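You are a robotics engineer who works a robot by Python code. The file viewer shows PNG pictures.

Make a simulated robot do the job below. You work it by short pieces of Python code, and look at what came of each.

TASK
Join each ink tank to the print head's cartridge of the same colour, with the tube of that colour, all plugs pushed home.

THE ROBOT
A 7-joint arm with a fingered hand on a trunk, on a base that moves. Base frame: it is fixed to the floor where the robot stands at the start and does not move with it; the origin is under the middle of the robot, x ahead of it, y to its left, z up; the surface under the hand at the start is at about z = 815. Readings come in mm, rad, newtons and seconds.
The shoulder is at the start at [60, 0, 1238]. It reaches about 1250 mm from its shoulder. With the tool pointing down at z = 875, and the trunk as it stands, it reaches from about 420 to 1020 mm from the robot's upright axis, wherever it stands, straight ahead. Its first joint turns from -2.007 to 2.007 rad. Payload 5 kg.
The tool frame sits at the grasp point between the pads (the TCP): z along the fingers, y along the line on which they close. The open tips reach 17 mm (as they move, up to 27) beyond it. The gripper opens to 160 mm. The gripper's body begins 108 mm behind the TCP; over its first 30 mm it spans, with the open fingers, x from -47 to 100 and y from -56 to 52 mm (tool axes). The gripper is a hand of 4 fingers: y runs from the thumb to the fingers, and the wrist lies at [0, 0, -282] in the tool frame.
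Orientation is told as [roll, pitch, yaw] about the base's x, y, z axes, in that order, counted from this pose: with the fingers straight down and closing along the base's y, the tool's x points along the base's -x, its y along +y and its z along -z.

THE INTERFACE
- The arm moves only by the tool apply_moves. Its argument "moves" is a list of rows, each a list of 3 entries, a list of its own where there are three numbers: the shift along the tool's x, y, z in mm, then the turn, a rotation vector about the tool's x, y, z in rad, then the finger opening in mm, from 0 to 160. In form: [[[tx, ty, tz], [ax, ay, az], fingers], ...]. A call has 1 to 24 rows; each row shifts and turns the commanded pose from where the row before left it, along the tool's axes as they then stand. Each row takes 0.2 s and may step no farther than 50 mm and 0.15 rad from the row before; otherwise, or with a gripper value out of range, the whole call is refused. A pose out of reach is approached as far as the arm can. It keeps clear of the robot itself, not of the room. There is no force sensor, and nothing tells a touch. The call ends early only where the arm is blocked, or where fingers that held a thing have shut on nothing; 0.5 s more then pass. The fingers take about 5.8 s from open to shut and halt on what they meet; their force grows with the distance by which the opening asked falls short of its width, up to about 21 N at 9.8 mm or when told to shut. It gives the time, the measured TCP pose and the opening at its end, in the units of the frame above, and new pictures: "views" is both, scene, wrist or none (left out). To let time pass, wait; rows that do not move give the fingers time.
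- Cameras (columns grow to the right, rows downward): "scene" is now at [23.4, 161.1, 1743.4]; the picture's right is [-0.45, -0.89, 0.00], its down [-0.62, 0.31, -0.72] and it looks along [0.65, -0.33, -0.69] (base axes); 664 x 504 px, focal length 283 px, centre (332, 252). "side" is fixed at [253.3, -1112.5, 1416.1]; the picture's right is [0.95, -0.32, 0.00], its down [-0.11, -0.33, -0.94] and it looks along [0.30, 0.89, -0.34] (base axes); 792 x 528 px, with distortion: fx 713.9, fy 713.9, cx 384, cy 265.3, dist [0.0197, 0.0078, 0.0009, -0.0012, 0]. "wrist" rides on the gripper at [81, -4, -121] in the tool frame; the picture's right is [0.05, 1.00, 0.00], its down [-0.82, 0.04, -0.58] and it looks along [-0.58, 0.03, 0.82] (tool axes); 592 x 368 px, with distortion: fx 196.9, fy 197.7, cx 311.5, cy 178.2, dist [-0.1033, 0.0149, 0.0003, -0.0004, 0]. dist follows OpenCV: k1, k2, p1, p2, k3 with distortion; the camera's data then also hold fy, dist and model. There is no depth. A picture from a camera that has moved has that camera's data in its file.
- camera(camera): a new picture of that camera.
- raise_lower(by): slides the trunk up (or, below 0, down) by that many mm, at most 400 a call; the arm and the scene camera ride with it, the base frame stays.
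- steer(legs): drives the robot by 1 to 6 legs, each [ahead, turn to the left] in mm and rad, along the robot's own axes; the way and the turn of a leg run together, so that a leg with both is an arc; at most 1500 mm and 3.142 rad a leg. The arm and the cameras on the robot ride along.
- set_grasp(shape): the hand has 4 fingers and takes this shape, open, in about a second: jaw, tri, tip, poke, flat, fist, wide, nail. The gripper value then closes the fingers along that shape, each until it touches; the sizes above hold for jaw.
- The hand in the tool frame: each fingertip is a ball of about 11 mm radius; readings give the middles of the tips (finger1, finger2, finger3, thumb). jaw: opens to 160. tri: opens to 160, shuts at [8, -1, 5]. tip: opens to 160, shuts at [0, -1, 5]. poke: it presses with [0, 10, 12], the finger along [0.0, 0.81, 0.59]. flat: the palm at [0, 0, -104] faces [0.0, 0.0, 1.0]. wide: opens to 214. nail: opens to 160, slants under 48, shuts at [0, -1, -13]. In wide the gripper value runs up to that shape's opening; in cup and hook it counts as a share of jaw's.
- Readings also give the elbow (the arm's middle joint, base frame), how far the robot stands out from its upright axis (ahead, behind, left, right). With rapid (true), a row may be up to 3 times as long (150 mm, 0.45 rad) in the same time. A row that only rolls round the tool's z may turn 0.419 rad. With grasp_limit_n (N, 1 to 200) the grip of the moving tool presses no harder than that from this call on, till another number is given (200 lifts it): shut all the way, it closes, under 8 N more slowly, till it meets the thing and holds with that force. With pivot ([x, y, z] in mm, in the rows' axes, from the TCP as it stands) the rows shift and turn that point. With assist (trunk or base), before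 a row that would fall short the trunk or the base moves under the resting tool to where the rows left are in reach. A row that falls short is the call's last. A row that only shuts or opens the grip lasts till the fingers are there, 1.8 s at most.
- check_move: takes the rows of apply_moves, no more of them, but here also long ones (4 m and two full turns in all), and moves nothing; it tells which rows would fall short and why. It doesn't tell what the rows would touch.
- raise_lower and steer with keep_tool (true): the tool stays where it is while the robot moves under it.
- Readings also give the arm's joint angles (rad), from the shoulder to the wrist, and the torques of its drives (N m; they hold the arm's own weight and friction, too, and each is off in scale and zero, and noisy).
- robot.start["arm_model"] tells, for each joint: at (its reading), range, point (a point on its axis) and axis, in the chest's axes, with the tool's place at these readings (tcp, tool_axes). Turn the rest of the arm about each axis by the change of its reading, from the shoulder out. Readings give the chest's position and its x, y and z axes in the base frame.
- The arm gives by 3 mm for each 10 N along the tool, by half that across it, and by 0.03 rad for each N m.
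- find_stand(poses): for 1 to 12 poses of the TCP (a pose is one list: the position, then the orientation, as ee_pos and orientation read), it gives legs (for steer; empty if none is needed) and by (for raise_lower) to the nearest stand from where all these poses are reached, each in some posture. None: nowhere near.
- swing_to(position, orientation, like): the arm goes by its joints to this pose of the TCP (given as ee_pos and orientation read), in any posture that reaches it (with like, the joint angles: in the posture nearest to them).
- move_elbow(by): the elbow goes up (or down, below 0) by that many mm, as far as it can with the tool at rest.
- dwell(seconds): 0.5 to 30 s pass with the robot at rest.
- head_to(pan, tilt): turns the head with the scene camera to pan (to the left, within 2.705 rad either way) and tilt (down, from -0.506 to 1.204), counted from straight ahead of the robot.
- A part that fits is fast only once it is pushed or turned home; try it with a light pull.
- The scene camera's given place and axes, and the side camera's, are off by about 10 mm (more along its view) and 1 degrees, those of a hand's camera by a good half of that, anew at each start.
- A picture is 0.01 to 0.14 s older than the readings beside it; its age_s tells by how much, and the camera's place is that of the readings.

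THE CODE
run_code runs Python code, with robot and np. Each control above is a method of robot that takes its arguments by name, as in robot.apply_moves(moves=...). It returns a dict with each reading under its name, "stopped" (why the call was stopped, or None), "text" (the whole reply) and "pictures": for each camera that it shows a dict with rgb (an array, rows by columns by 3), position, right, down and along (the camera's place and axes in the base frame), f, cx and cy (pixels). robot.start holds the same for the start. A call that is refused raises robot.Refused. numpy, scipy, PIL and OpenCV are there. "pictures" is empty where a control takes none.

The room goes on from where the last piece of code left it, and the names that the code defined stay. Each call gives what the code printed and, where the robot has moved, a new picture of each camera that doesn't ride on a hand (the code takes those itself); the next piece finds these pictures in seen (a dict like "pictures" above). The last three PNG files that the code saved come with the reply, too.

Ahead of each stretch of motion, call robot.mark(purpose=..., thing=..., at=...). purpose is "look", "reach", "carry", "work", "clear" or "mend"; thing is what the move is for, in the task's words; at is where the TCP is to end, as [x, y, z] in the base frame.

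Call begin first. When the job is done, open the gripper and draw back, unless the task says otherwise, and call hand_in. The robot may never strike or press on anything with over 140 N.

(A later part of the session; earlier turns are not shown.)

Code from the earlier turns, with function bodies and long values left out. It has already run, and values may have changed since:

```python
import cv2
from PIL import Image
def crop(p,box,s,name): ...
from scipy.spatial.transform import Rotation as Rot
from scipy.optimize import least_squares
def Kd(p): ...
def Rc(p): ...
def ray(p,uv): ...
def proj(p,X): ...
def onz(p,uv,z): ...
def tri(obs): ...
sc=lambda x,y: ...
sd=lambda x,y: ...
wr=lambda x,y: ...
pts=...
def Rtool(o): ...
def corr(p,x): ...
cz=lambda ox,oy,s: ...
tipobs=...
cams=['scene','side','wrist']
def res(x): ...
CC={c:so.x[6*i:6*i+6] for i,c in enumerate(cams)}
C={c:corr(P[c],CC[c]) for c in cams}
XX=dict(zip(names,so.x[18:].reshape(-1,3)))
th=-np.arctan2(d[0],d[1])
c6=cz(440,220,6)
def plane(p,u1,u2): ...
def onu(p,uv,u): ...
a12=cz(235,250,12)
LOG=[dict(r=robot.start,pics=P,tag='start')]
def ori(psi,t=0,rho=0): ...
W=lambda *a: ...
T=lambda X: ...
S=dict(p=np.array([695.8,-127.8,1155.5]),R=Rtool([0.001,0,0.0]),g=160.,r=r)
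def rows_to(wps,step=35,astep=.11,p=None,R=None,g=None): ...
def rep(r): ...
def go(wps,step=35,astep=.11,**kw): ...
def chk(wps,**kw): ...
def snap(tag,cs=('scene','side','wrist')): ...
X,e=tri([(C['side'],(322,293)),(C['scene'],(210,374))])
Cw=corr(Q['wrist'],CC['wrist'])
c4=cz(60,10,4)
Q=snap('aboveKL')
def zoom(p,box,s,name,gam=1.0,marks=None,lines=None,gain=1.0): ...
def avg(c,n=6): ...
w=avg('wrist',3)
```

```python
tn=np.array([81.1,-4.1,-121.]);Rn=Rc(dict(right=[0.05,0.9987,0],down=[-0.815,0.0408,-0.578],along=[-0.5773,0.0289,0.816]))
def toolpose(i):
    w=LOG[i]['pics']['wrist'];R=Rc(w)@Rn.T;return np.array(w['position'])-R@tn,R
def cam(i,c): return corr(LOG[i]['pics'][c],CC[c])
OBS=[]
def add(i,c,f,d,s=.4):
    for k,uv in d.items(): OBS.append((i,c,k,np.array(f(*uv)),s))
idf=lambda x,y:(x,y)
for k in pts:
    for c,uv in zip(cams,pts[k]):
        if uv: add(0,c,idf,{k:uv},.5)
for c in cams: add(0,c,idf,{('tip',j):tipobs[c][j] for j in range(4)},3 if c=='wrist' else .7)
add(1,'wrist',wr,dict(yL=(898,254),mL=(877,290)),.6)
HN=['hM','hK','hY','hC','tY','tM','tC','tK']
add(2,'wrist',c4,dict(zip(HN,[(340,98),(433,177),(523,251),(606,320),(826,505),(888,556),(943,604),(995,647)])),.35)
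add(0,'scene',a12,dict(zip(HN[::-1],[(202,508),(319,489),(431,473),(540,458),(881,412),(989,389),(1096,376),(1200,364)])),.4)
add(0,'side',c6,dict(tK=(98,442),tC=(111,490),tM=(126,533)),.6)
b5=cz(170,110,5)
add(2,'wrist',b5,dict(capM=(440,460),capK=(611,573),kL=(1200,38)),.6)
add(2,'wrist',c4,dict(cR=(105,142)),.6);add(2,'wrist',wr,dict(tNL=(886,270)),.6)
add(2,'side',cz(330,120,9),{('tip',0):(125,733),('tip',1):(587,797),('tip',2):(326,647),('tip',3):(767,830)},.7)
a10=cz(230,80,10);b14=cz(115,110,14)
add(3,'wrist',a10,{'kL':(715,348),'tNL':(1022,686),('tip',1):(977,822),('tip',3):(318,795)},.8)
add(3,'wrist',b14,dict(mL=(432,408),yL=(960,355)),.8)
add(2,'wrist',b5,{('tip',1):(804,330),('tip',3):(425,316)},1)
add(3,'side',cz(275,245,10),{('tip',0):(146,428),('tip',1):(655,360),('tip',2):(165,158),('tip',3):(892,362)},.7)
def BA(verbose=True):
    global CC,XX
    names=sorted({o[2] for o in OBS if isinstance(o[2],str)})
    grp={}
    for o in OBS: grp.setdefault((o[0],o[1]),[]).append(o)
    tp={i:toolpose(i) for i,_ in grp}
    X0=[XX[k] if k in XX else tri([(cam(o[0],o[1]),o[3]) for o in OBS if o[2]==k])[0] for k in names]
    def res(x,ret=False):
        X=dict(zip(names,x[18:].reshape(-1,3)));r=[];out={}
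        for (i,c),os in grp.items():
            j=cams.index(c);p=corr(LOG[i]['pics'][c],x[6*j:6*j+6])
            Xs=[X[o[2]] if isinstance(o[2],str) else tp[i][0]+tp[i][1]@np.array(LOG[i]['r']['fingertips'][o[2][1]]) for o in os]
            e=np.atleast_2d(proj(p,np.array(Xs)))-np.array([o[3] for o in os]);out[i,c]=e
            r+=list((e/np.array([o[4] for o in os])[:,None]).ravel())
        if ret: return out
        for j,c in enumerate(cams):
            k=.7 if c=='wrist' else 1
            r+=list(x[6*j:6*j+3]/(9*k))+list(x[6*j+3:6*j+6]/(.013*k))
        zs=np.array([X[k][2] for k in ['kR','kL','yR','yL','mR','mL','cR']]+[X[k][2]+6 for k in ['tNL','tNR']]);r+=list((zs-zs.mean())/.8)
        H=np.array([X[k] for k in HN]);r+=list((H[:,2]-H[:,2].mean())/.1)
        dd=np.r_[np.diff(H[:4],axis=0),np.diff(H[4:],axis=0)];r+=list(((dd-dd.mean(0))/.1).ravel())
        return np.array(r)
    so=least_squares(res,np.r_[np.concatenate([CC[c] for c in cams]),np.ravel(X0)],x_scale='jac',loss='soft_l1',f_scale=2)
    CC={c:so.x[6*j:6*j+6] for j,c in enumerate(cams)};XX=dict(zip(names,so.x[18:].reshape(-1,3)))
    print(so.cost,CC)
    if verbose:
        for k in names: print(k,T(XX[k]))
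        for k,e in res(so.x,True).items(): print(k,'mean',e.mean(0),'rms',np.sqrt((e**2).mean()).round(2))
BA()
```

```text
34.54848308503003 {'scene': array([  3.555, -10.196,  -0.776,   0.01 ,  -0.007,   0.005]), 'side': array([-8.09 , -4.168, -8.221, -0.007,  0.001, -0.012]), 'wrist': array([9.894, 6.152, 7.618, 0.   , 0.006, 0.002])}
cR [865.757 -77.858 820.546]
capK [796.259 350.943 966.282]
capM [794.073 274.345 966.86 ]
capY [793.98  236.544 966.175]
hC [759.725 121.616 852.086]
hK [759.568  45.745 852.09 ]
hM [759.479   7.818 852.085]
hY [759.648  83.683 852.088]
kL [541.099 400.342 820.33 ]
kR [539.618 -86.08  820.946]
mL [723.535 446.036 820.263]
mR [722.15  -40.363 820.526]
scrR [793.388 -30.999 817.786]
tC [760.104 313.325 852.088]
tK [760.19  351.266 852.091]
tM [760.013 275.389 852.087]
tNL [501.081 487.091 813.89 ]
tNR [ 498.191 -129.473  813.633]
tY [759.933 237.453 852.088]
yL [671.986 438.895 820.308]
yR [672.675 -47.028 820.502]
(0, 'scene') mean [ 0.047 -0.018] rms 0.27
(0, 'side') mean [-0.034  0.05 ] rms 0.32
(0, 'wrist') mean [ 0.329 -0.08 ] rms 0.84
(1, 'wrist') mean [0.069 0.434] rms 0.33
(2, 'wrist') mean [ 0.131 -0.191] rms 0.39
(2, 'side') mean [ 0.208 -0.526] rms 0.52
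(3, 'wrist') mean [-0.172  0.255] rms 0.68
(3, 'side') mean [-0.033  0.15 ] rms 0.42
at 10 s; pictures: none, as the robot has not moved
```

```python
p=cam(3,'wrist')
for uv,z in [((714,262),820.4),((716,472),826.2),((640,268),820.4),((790,268),820.4),((659,415),820.4),((783,415),820.4),((712,316),825),((662,265),820.4),((767,265),820.4),((718,185),820.4),((697,120),819),((745,120),819)]:
    print(uv,T(onz(p,a10(*uv),z)))
p=cam(2,'wrist')
for uv in [(52,105),(72,121),(138,168),(155,181)]: print(T(onz(p,c4(*uv),820.5)))
PL=dict(R=6.6,L=24.,pin=10.,rp=2.,col=9.,rc0=4.6,rc1=3.3)
def plug_lines(c,Rp,PL=PL):
    # plug frame: x = pin direction, origin at body centre
    L=PL['L']/2;an=np.radians(np.arange(0,361,60));a2=np.radians(np.arange(0,361,20))
    ring=lambda x,r,a:np.c_[np.full(len(a),x),r*np.cos(a),r*np.sin(a)]
    ls=[ring(L,PL['R'],an),ring(-L,PL['R'],an),ring(-L,PL['rc0'],a2),ring(-L-PL['col'],PL['rc1'],a2),ring(L+PL['pin'],PL['rp'],a2)]
    ls+=[np.array([ls[0][i],ls[1][i]]) for i in range(6)]
    return [l@Rp.T+c for l in ls]
def Rplug(psi,pitch=0,roll=0): return Rot.from_euler('ZYX',[th+np.radians(psi),-np.radians(pitch),np.radians(roll)]).as_matrix()
p=cam(3,'wrist')
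ls=[proj(p,l) for k in ['kL','yL','mL'] for l in plug_lines(XX[k],Rplug(90))]
zoom(p,(275,85,325,140),18,'a.png',.7,lines=ls)
zoom(p,(115,110,205,160),14,'b.png',.7,lines=ls);
```

```text
(714, 262) [541.142 386.17  820.4  ]
(716, 472) [541.125 410.545 826.2  ]
(640, 268) [547.304 387.145 820.4  ]
(790, 268) [534.828 386.825 820.4  ]
(659, 415) [546.544 410.252 820.4  ]
(783, 415) [534.866 409.959 820.4  ]
(712, 316) [541.267 387.068 825.   ]
(662, 265) [545.46  386.688 820.4  ]
(767, 265) [536.748 386.465 820.4  ]
(718, 185) [540.74  376.123 820.4  ]
(697, 120) [542.3   370.254 819.   ]
(745, 120) [538.676 370.157 819.   ]
[866.304 -96.794 820.5  ]
[867.003 -89.99  820.5  ]
[866.608 -65.525 820.5  ]
[866.848 -58.634 820.5  ]
at 10 s; pictures: a.png, b.png
```

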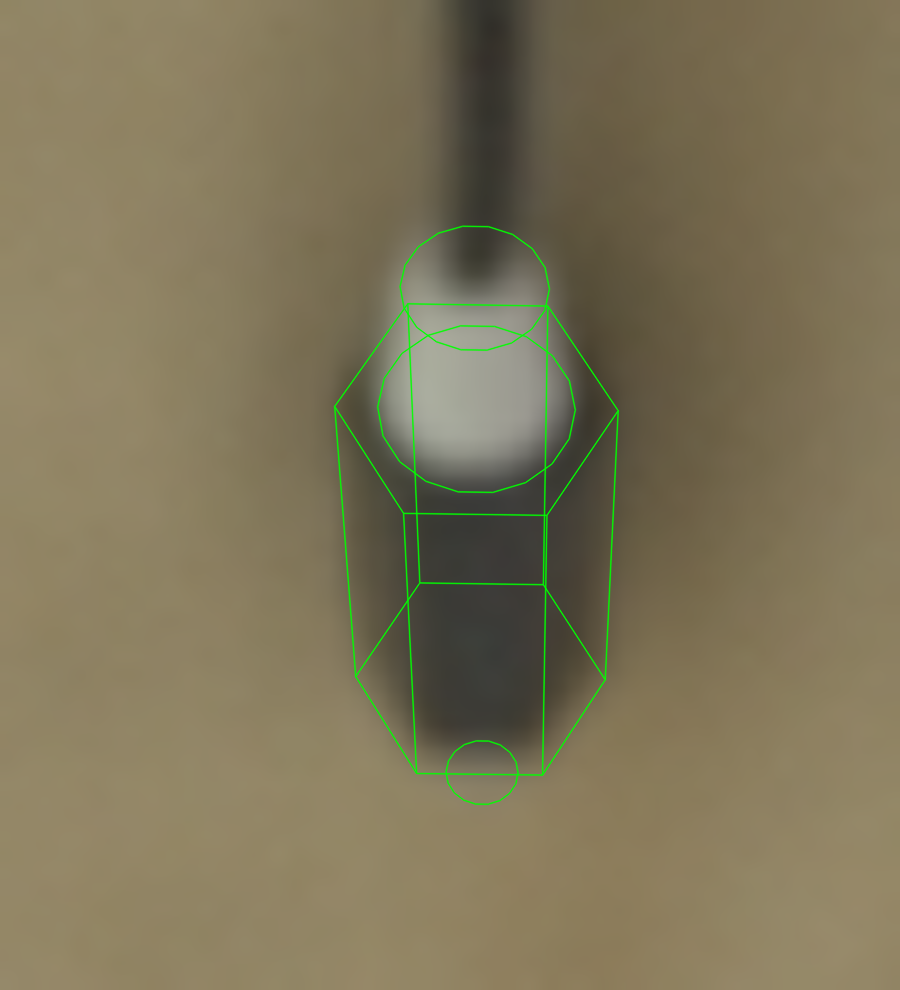

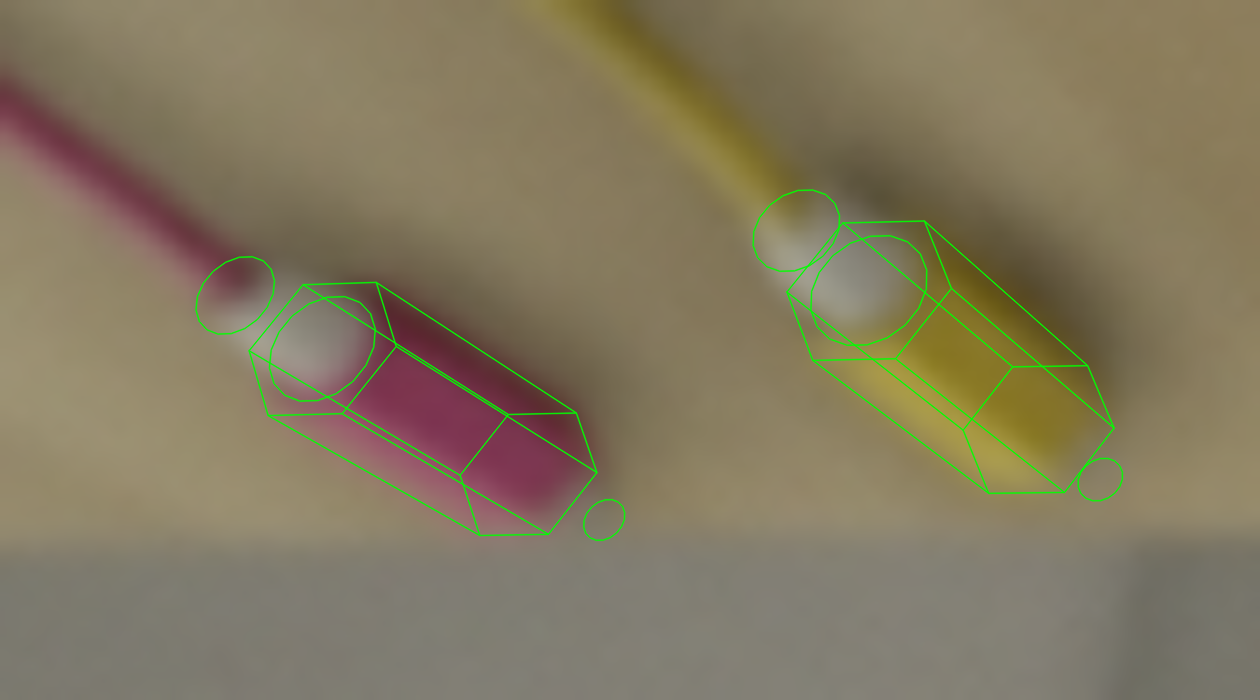

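```python
PL.update(R=6.4,pin=8.)
ZT=814.7
PC=np.array([0.2,-1.0,6.5])   # pinch point in the tool
def at(Xt,R,pc=PC): return W(Xt)-R@pc
R=ori(90,40,1)
r=go([(at([541.1,393.5,ZT+24],R),R,24,18),(at([541.1,393.5,ZT+10.2],R),R,24,5)])
Q=snap('downKL',('wrist',))
a=zoom(Q['wrist'],(240,110,350,200),7,None,.7)
r=go([(S['p'],None,0),(S['p'],None,0)])
Q=snap('shutKL',('wrist',))
b=zoom(Q['wrist'],(240,110,350,200),7,None,.7)
Image.fromarray(np.hstack([a,b])).save('a.png')
```

```text
stop None t 11.4 cmdT [540.189 389.475 830.025] meas-cmd [ 1.405 -0.388  4.675] rot [ 0.002 -0.006 -0.002] g 23.9
 tips [[30.5, 125.2, -15.1], [0.4, 22.0, 6.7], [-30.1, 125.1, -15.0], [0.0, -23.5, 4.2]] q [0.553, 1.157, 0.747, 2.096, -0.696, -0.042, -2.372] chest [-0.1, -1.2, 1238.4] tau [3.15, -31.18, 7.85, -4.24, -0.07, 0.81, 0.45]
snap 4 downKL cam in cmd [  79.471   -4.824 -124.078] [-0.488 -0.471  1.462]
stop None t 13.9 cmdT [540.189 389.475 830.025] meas-cmd [ 1.817 -0.373  4.875] rot [ 0.002 -0.006 -0.002] g 4.0
 tips [[30.4, 112.2, -5.5], [-0.4, 12.5, 6.1], [-30.3, 112.7, -5.2], [-0.3, -13.2, 4.0]] q [0.553, 1.157, 0.749, 2.094, -0.695, -0.04, -2.37] chest [-0.1, -1.3, 1238.2] tau [3.24, -27.79, 7.15, -2.63, -0.12, 1.23, 0.32]
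snap 5 shutKL cam in cmd [  79.254   -5.205 -124.165] [-0.488 -0.471  1.464]
at 14 s; pictures: scene, side, a.png
```

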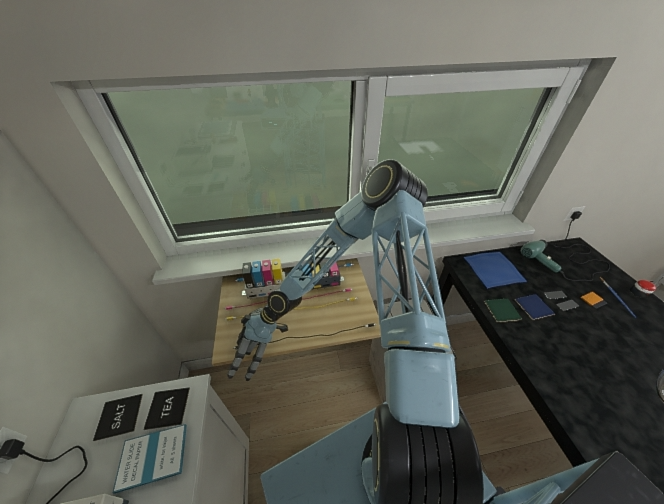

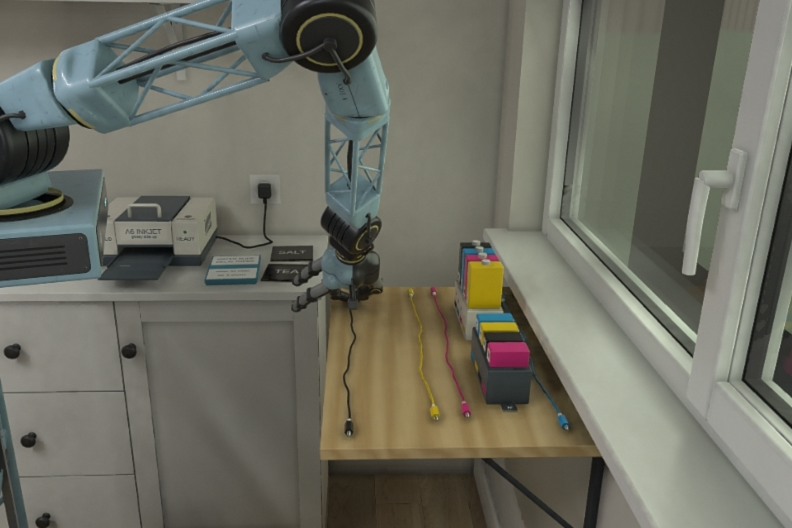

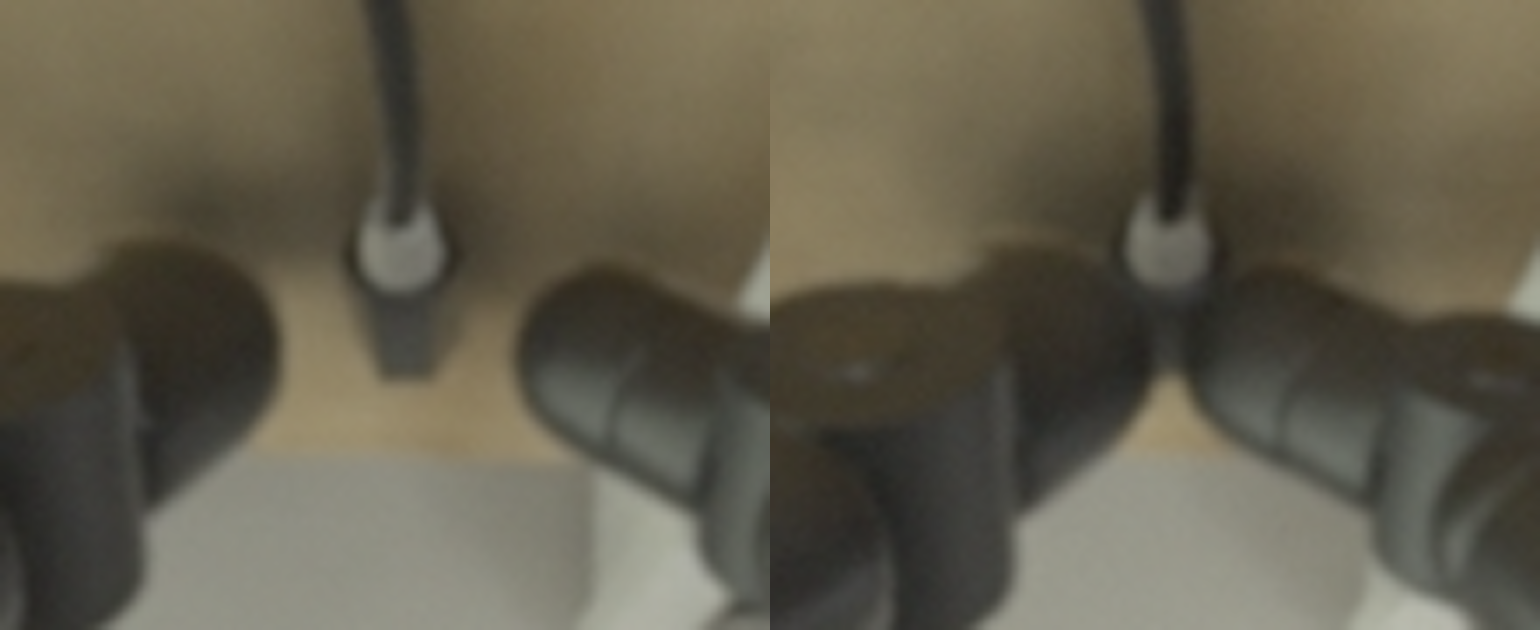

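```python
robot.mark(purpose='carry',thing='black tube, plug for the tank',at=list(W(740,351,865)))
r=go([(S['p']+[0,0,16],None,0,4)])
Q=snap('liftKL',('wrist','side'))
b2=zoom(Q['wrist'],(240,110,350,200),7,None,.7)
Image.fromarray(np.hstack([b,b2])).save('a.png')
```

```text
STOPPED time_s: 15.4
ee_pos: [627.3, 223.7, 846.5]
orientation: [0.027, -0.694, 1.269]
gripper_width: 0.0
shape: tip
fingertips: [[29.9, 122.0, -12.0], [0.4, 8.4, 6.1], [-30.2, 123.5, -13.0], [-0.2, -10.2, 4.5]]
joint angles: [0.565, 1.138, 0.768, 2.105, -0.691, -0.019, -2.358]
joint torques: [3.06, -34.97, 13.66, -5.31, -0.28, -0.68, 0.09]
elbow: [470.8, -219.9, 1418.9]
joints allow a turn about the tool's z of: [6.283, -1.571]
trunk travel left (down, up): [-593.0, 397.0]
robot x, y, heading: [1.3, 0.4, 0.0]
stands out: [689.0, 310.0, 350.0, 350.0]
chest position: [0.4, -1.0, 1238.1]
chest axes: [[1.0, 0.0, -0.0001], [0.0, 1.0, 0.0], [0.0001, 0.0, 1.0]]
head pan, tilt: [-0.468, 0.763]
stopped in row 4: the held thing left the tool; the commanded pose is now the measured one
stop stopped in row 4: the held thing left the tool; the commanded pose is now the measured one t 15.4 cmdT [540.189 389.475 846.025] meas-cmd [ 0.388 -0.473  0.475] rot [-0.004  0.003 -0.003] g 0.0
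 tips [[29.9, 122.0, -12.0], [0.4, 8.4, 6.1], [-30.2, 123.5, -13.0], [-0.2, -10.2, 4.5]] q [0.565, 1.138, 0.768, 2.105, -0.691, -0.019, -2.358] chest [0.4, -1.0, 1238.1] tau [3.06, -34.97, 13.66, -5.31, -0.28, -0.68, 0.09]
snap 6 liftKL cam in cmd [  81.523   -5.46  -121.375] [-0.488 -0.465  1.471]
at 15 s; pictures: scene, side, a.png
```

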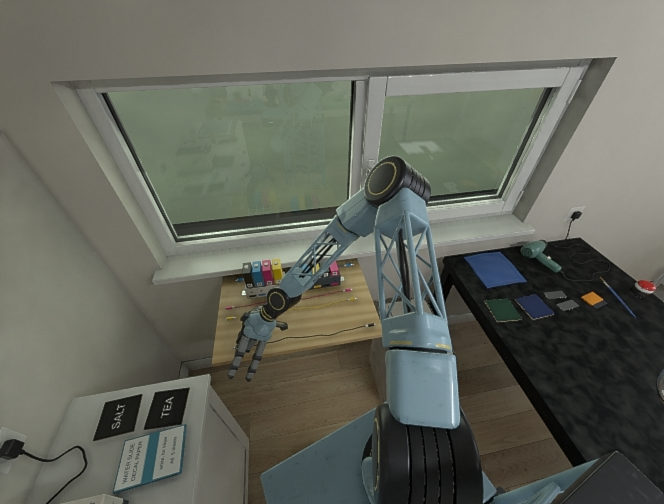

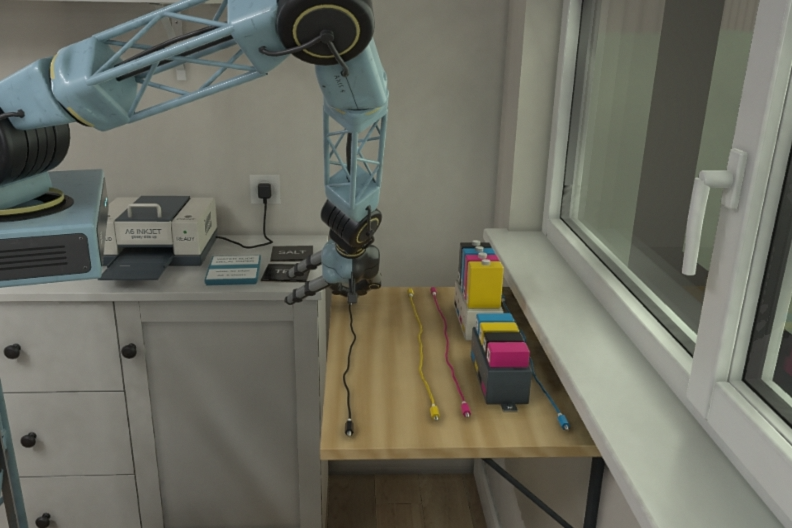

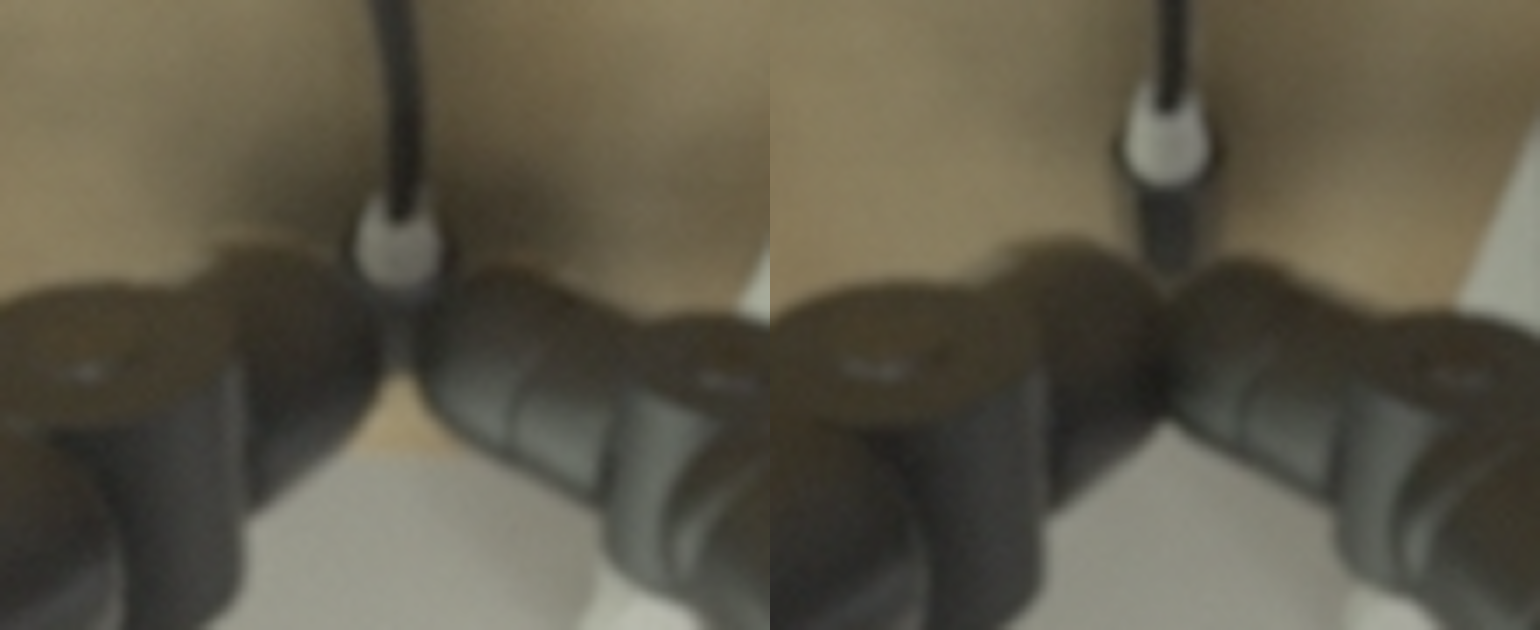

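```python
tp,tR=toolpose(6);S['p']=tp.copy();S['R']=tR.copy()
def intool(i,obs):
    X,e=tri([(cam(i,c),uv) for c,uv in obs]);p,R=toolpose(i);return R.T@(X-p),np.abs(e).max().round(1)
s9=cz(330,120,9)
for n,s_,w_ in [('th mid',(882,690),(270,397)),('th dist',(828,855),(425,321)),('f2 dist',(455,750),(745,342)),('f1 mid',(198,530),(1030,358)),('f1 dist',(122,655),(1005,288))]:
    print(n,intool(2,[('side',s9(*s_)),('wrist',wr(*w_))]))
def onx(i,c,uv,x):
    o,v=ray(cam(i,c),uv);p,R=toolpose(i);o=R.T@(o-p);v=R.T@v;return o+v*(x-o[0])/v[0]
print('tip shape',onx(3,'wrist',wr(328,382),17),onx(3,'wrist',wr(472,322),15),onx(3,'wrist',wr(722,325),12),onx(3,'wrist',wr(806,410),13))
print('nail',onx(2,'side',s9(738,903),0),onx(2,'side',s9(738,903),6),onx(2,'side',s9(595,858),0),onx(2,'side',s9(70,728),6))
print('cambox',onx(2,'side',s9(362,388),-14),onx(2,'side',s9(305,300),-14),onx(2,'side',s9(238,288),6),onx(2,'side',s9(297,370),6))
def circ(i,c,X,r):
    p=cam(i,c);v=X-p['position'];v/=np.linalg.norm(v);a=np.cross(v,[0,0,1]);a/=np.linalg.norm(a);b=np.cross(v,a);an=np.linspace(0,6.283,40)
    return proj(p,X+r*np.outer(np.cos(an),a)+r*np.outer(np.sin(an),b))
def tipsW(i):
    p,R=toolpose(i);return np.array(LOG[i]['r']['fingertips'])@R.T+p
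zoom(LOG[2]['pics']['side'],(370,188,440,228),18,'a.png',.6,lines=[circ(2,'side',X,r_) for X,r_ in zip(tipsW(2),[11,11,11,13])])
zoom(LOG[2]['pics']['side'],(370,188,440,228),18,'b.png',.8,gain=2)
zoom(LOG[1]['pics']['side'],(460,175,500,215),22,'c.png',.8,gain=2);
```

```text
th mid (array([ 15.487, -68.974, -56.597]), np.float64(2.6))
th dist (array([ 11.755, -49.808, -17.404]), np.float64(0.5))
f2 dist (array([ 10.235,  47.618, -18.839]), np.float64(1.2))
f1 mid (array([ 38.097,  86.751, -65.369]), np.float64(4.0))
f1 dist (array([ 39.873, 109.447, -34.863]), np.float64(5.3))
tip shape [ 17.    -56.216 -54.058] [ 15.    -33.182 -23.074] [ 12.     40.422 -13.786] [ 13.     52.045 -52.788]
nail [  0.    -15.257   4.359] [  6.    -20.615   1.112] [ 0.    22.326  2.84 ] [  6.    167.417   1.794]
cambox [-14.     90.777 -80.326] [-14.    104.941 -96.671] [   6.     103.411 -104.764] [  6.     88.688 -89.998]
at 15 s; pictures: a.png, b.png, c.png
```

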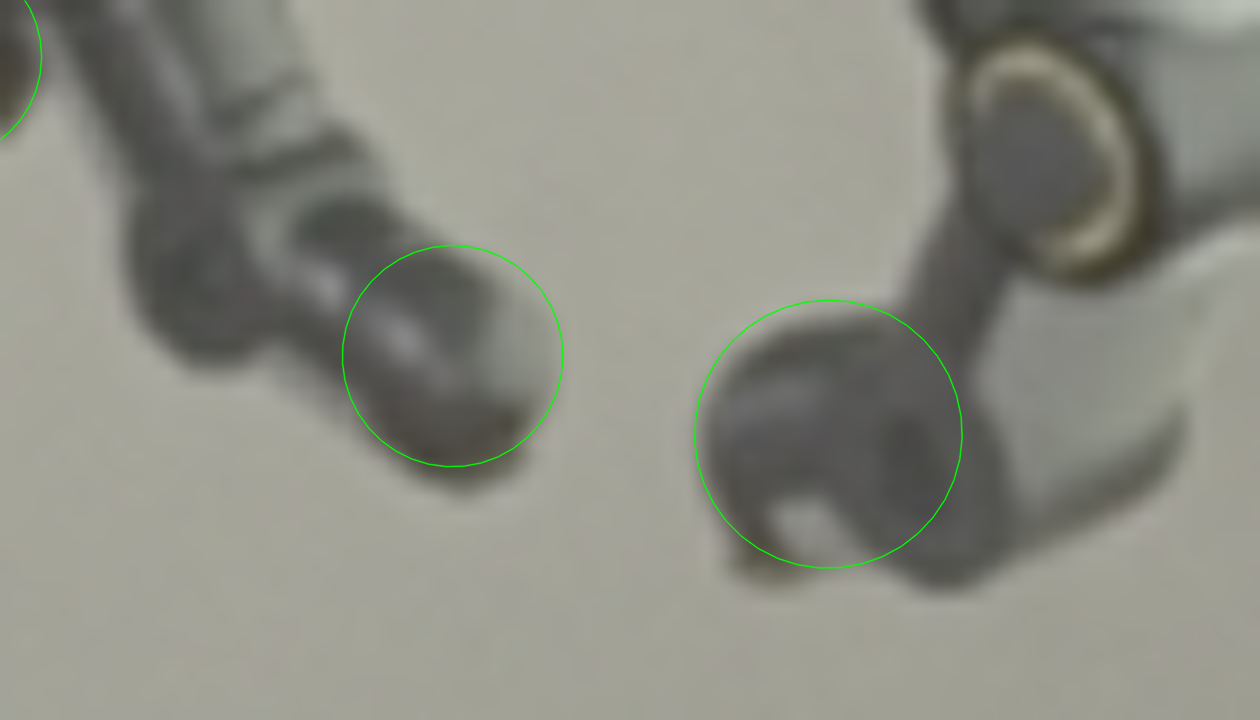

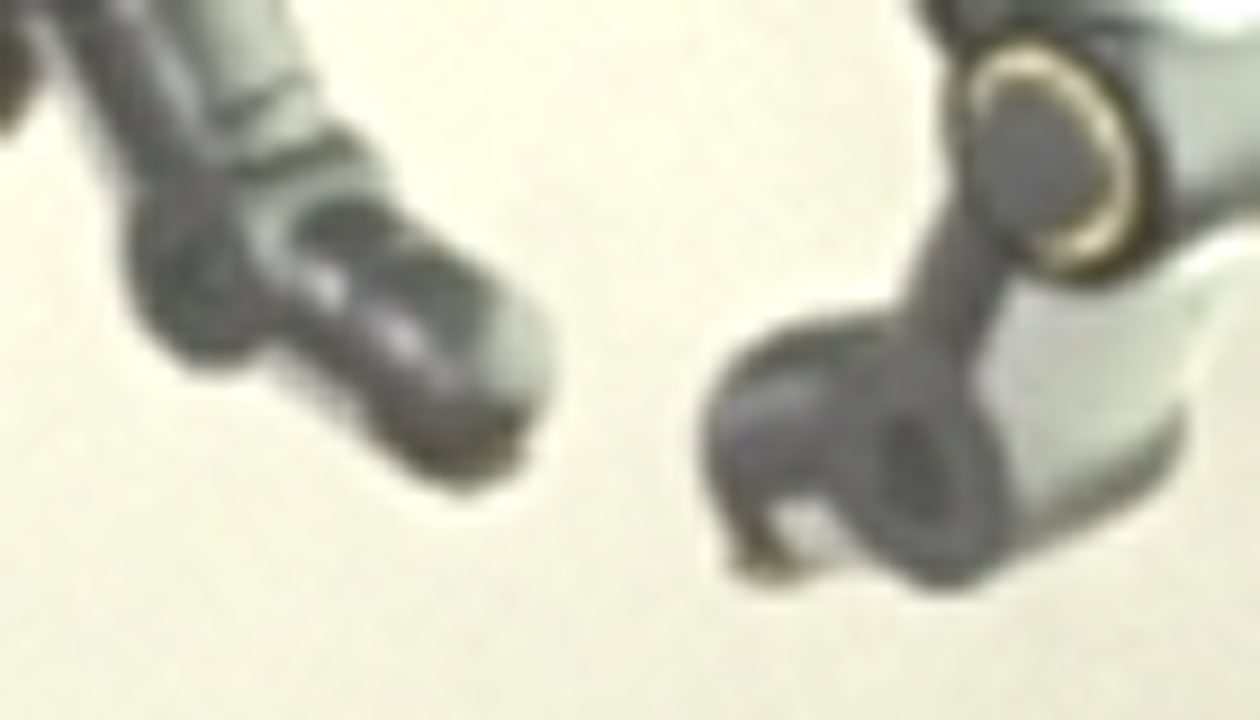

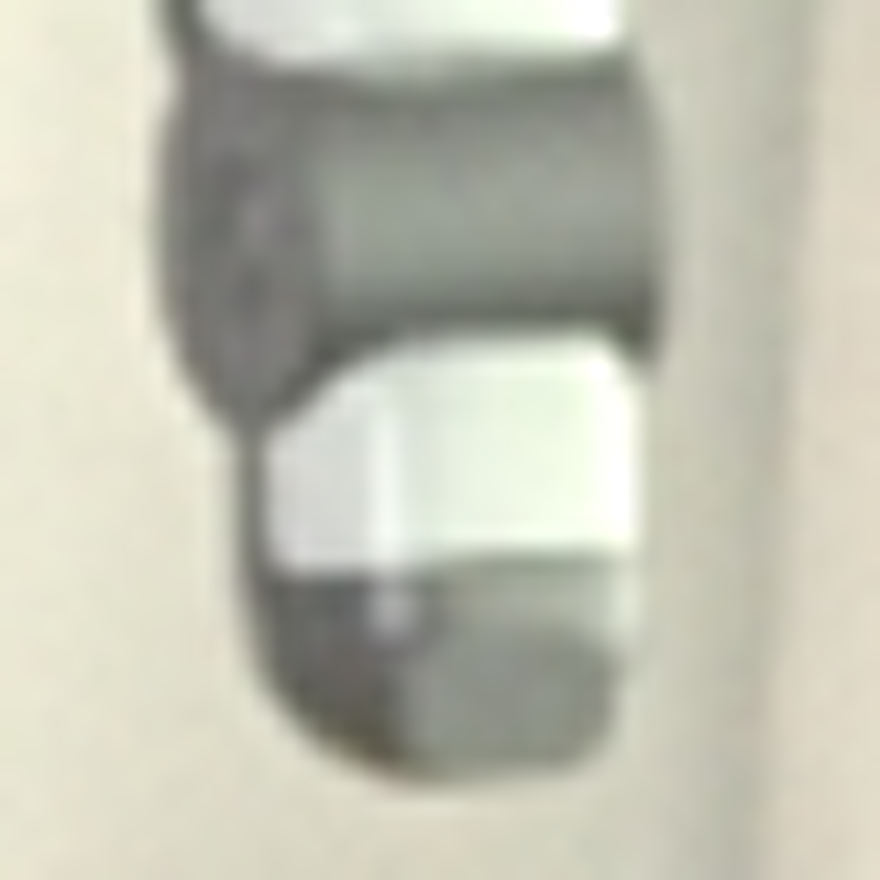

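```python
z7=cz(240,110,7)
print(T(onz(cam(6,'wrist'),z7(1166-770,152),820.3)),T(onz(cam(6,'wrist'),z7(1167-770,273),825.8)))
NP=np.array([0.,-1.,0.8])
R=ori(90,45,7)
robot.mark(purpose='mend',thing='black tube, plug for the tank',at=list(at([541.3,391.5,ZT+6.5],R,NP)))
r=go([(at([541.3,388,ZT+48],R,NP),R,20)],step=12)
r=robot.set_grasp(shape='nail');S['g']=160.
r=go([(at([541.3,389,ZT+42],R,NP),R,16,.3),(at([541.3,391.5,ZT+13],R,NP),R,16,7.5)])
Q=snap('nailKL',('wrist','side'))
zoom(Q['wrist'],(200,100,400,220),6,'a.png',.7);
```

```text
[542.669 387.841 820.3  ] [542.987 406.783 825.8  ]
stop None t 16.3 cmdT [540.376 387.434 863.383] meas-cmd [-2.405  0.503  0.817] rot [0.    0.001 0.001] g 22.9
 tips [[30.8, 123.1, -12.8], [0.6, 22.3, 6.0], [-29.8, 120.8, -11.6], [0.6, -23.4, 3.7]] q [0.733, 1.278, 0.932, 2.077, -0.71, 0.143, -2.393] chest [0.4, -1.0, 1238.2] tau [4.1, -34.45, 17.51, -3.84, 0.03, -0.57, 0.32]
stop None t 26.1 cmdT [540.376 390.934 828.383] meas-cmd [-2.013 -1.114  2.517] rot [0.004 0.002 0.005] g 16.0
 tips [[29.8, 124.7, -14.3], [0.4, 18.4, -12.1], [-29.4, 123.1, -13.5], [-0.2, -21.0, -14.4]] q [0.709, 1.332, 0.894, 2.046, -0.738, 0.119, -2.407] chest [0.2, -1.1, 1238.2] tau [2.82, -34.74, 15.53, -3.29, 0.05, -0.75, 0.36]
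snap 7 nailKL cam in cmd [  80.09    -2.318 -121.694] [-0.497 -0.465  1.469]
at 26 s; pictures: scene, side, a.png
```

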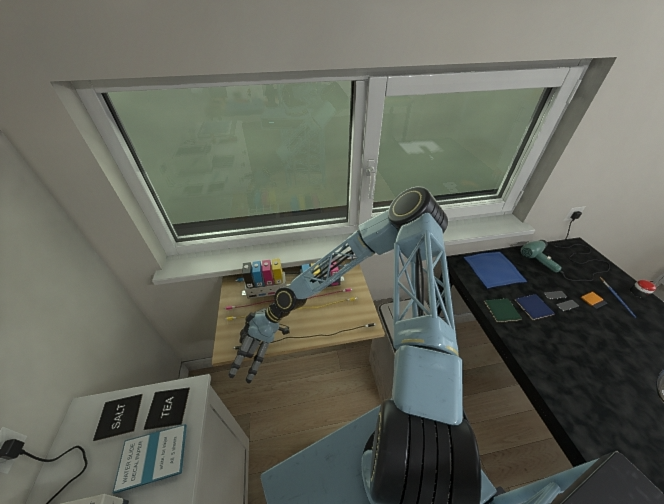

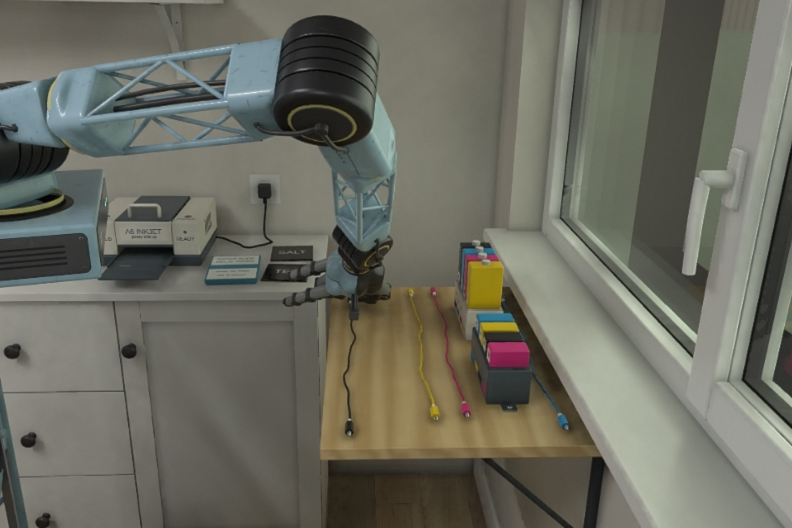

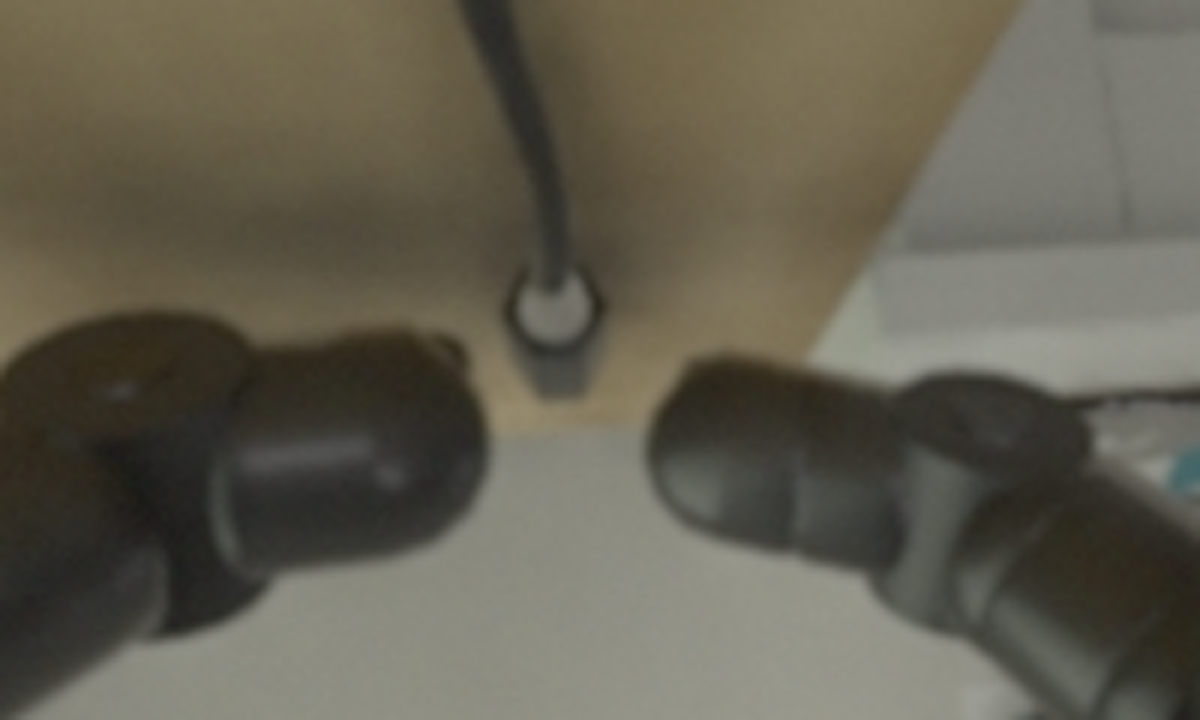

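```python
def sync(i=-1):
    tp,tR=toolpose(i);S['p']=tp.copy();S['R']=tR.copy()
sync()
z6=cz(200,100,6)
print(T(S['p']+S['R']@NP),T(onz(cam(7,'wrist'),z6(555,310),820.2)),T(onz(cam(7,'wrist'),z6(560,400),825.7)))
print('nail corners',[onx(7,'wrist',z6(*uv),x) for uv,x in [((465,340),4),((690,362),4)]])
r=go([(at([541.8,391.5,ZT+6],R,NP),R,16,3)])
Q=snap('downKL2',('wrist',))
a=zoom(Q['wrist'],(230,110,360,210),6,None,.7)
r=go([(S['p'],None,0),(S['p'],None,0)],grasp_limit_n=8)
Q=snap('shutKL2',('wrist',))
b=zoom(Q['wrist'],(230,110,360,210),6,None,.7)
Image.fromarray(np.hstack([a,b])).save('a.png')
```

```text
[539.111 391.77  829.495] [540.501 392.027 820.2  ] [541.459 415.336 825.7  ]
nail corners [array([  4.   , -13.794,   3.233]), array([ 4.   , 12.563,  0.241])]
stop None t 27.1 cmdT [540.876 390.934 821.383] meas-cmd [ 0.    -0.805 -0.083] rot [ 0.001 -0.007 -0.008] g 16.0
 tips [[29.8, 124.7, -14.3], [0.4, 18.4, -12.1], [-29.4, 123.1, -13.5], [-0.2, -21.0, -14.4]] q [0.7, 1.337, 0.876, 2.039, -0.745, 0.096, -2.405] chest [0.4, -0.9, 1238.1] tau [3.97, -35.96, 14.96, -3.15, 0.03, -0.7, 0.35]
snap 8 downKL2 cam in cmd [  82.336   -4.36  -122.585] [-0.487 -0.473  1.464]
stop None t 28.8 cmdT [540.876 390.934 821.383] meas-cmd [-0.164 -0.956 -0.183] rot [ 0.001 -0.007 -0.008] g 4.9
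 tips [[30.0, 107.1, -2.2], [0.0, 12.2, -12.4], [-29.9, 106.4, 0.0], [-0.2, -16.6, -13.6]] q [0.698, 1.335, 0.874, 2.039, -0.745, 0.094, -2.405] chest [0.4, -1.0, 1238.1] tau [3.74, -35.64, 15.36, -3.69, 0.02, -0.67, 0.19]
snap 9 shutKL2 cam in cmd [  82.458   -4.197 -122.678] [-0.486 -0.473  1.464]
at 29 s; pictures: scene, side, a.png
```

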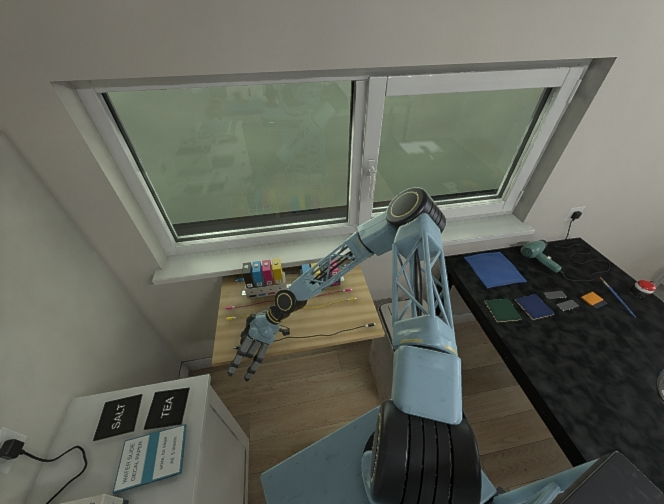

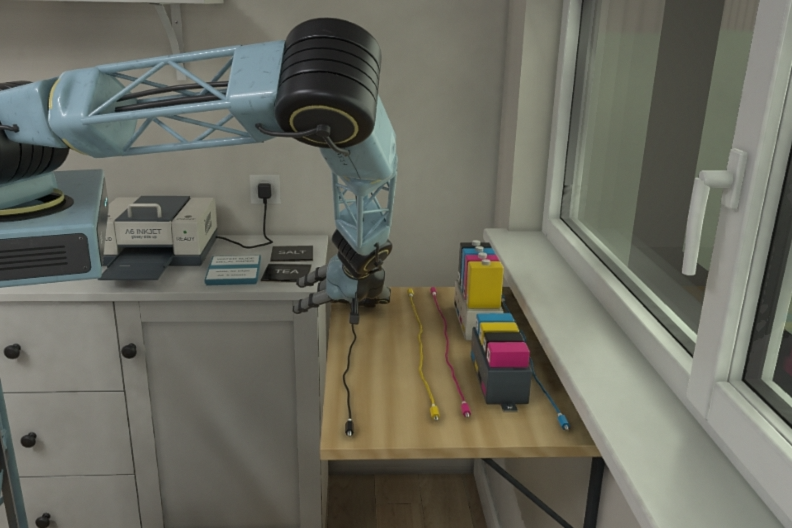

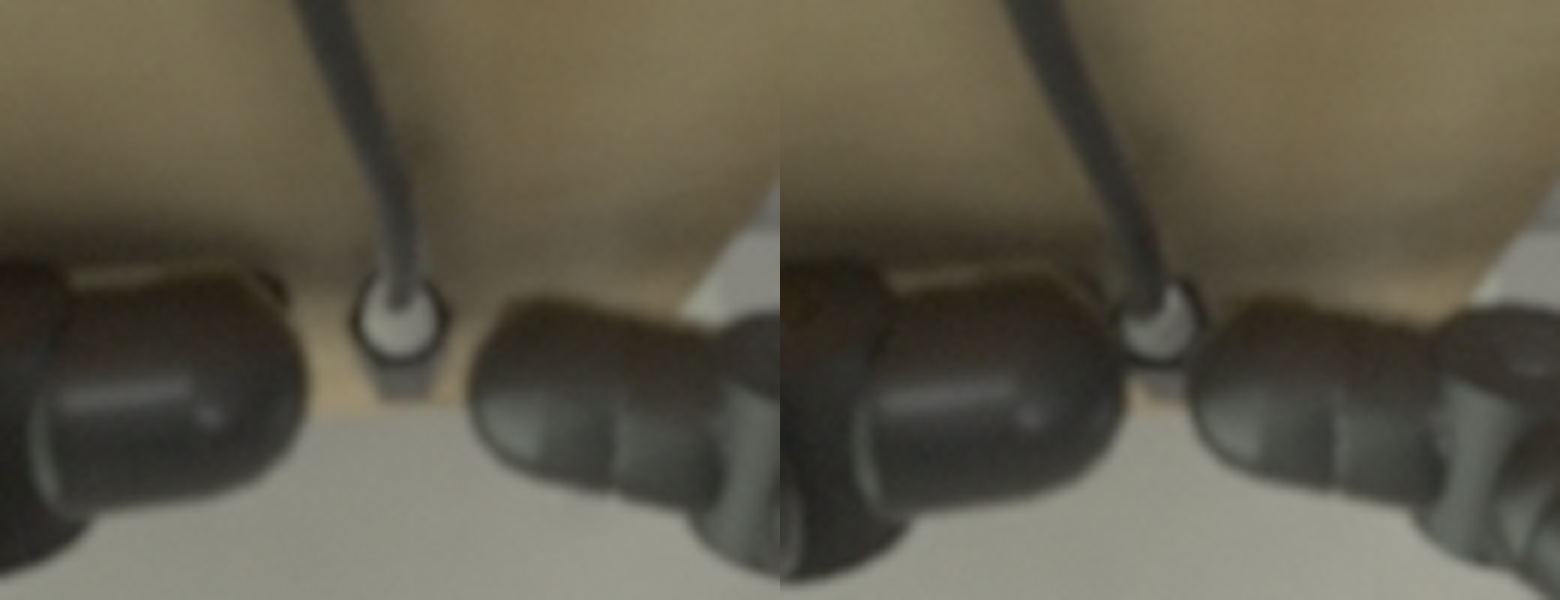

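```python
robot.mark(purpose='carry',thing='black tube, plug for the tank',at=list(W(740,351,853)))
r=go([(S['p']+[0,0,16],None,0,5.5)])
Q=snap('liftKL2',('wrist','side'))
b2=zoom(Q['wrist'],(230,110,360,210),6,None,.7)
Image.fromarray(np.hstack([b,b2])).save('a.png')
```

```text
stop None t 29.9 cmdT [540.876 390.934 837.383] meas-cmd [ 0.935 -1.159 -1.983] rot [ 0.001 -0.007 -0.008] g 4.9
 tips [[30.4, 100.3, 3.2], [0.0, 12.2, -12.4], [-30.1, 104.2, 1.5], [-0.2, -16.6, -13.6]] q [0.707, 1.311, 0.892, 2.054, -0.738, 0.105, -2.391] chest [0.5, -1.0, 1238.1] tau [4.51, -33.92, 16.84, -3.77, 0.0, -0.7, 0.31]
snap 10 liftKL2 cam in cmd [  82.518   -3.742 -122.232] [-0.485 -0.473  1.465]
at 30 s; pictures: scene, side, a.png
```

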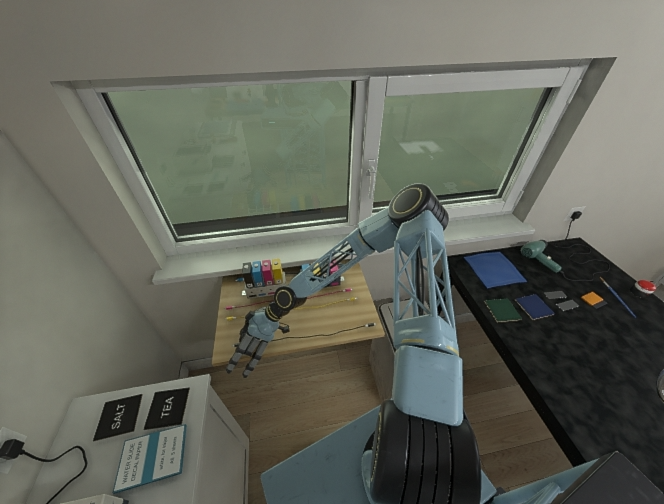

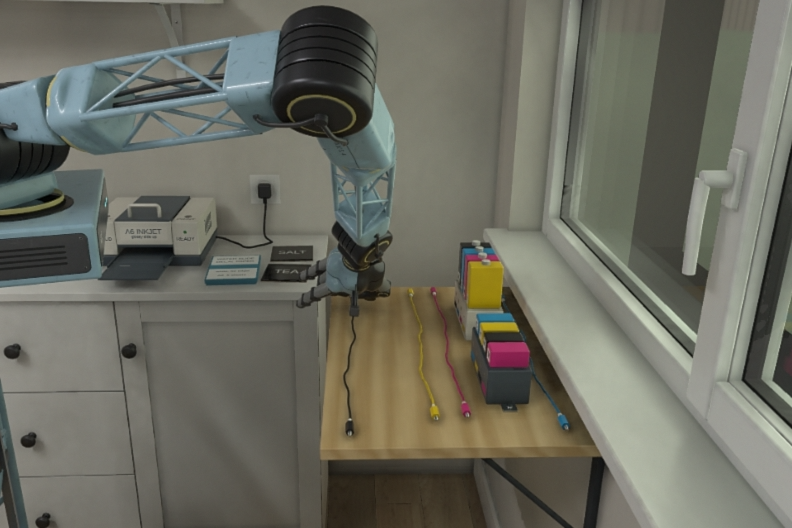

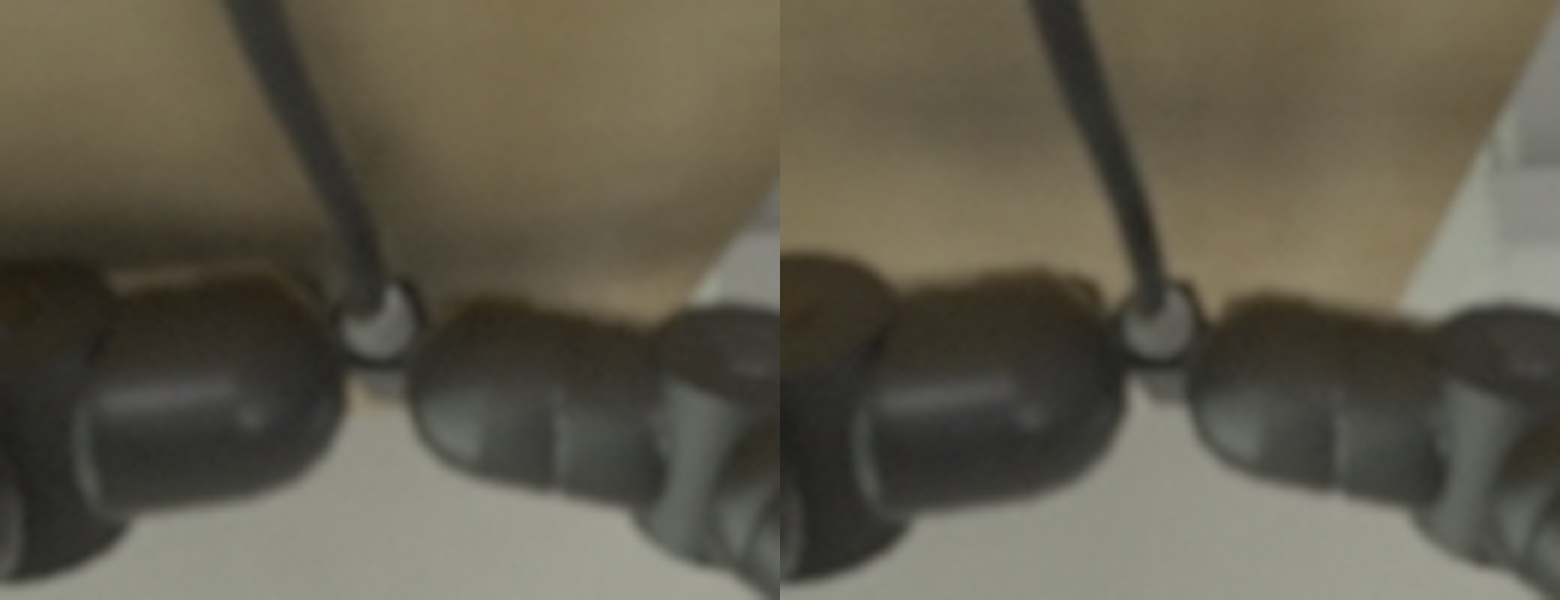

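```python
r=go([(S['p']+W(8,-3,10),None,0,4)],grasp_limit_n=200)
Q=snap('firmKL2',('wrist','side'))
b3=zoom(Q['wrist'],(230,110,360,210),6,None,.7)
Image.fromarray(np.hstack([b2,b3])).save('a.png')
```

```text
stop None t 31.2 cmdT [548.876 387.934 847.383] meas-cmd [ 1.146 -1.72  -0.383] rot [ 0.001 -0.007 -0.008] g 2.7
 tips [[29.7, 95.7, 4.2], [-0.1, 11.8, -10.7], [-30.2, 104.4, 0.2], [0.1, -16.2, -13.4]] q [0.726, 1.309, 0.916, 2.047, -0.737, 0.136, -2.393] chest [0.5, -1.0, 1238.1] tau [2.29, -35.13, 17.62, -4.75, 0.32, -0.73, 0.27]
snap 11 firmKL2 cam in cmd [  82.909   -3.404 -122.422] [-0.486 -0.473  1.463]
at 31 s; pictures: scene, side, a.png
```

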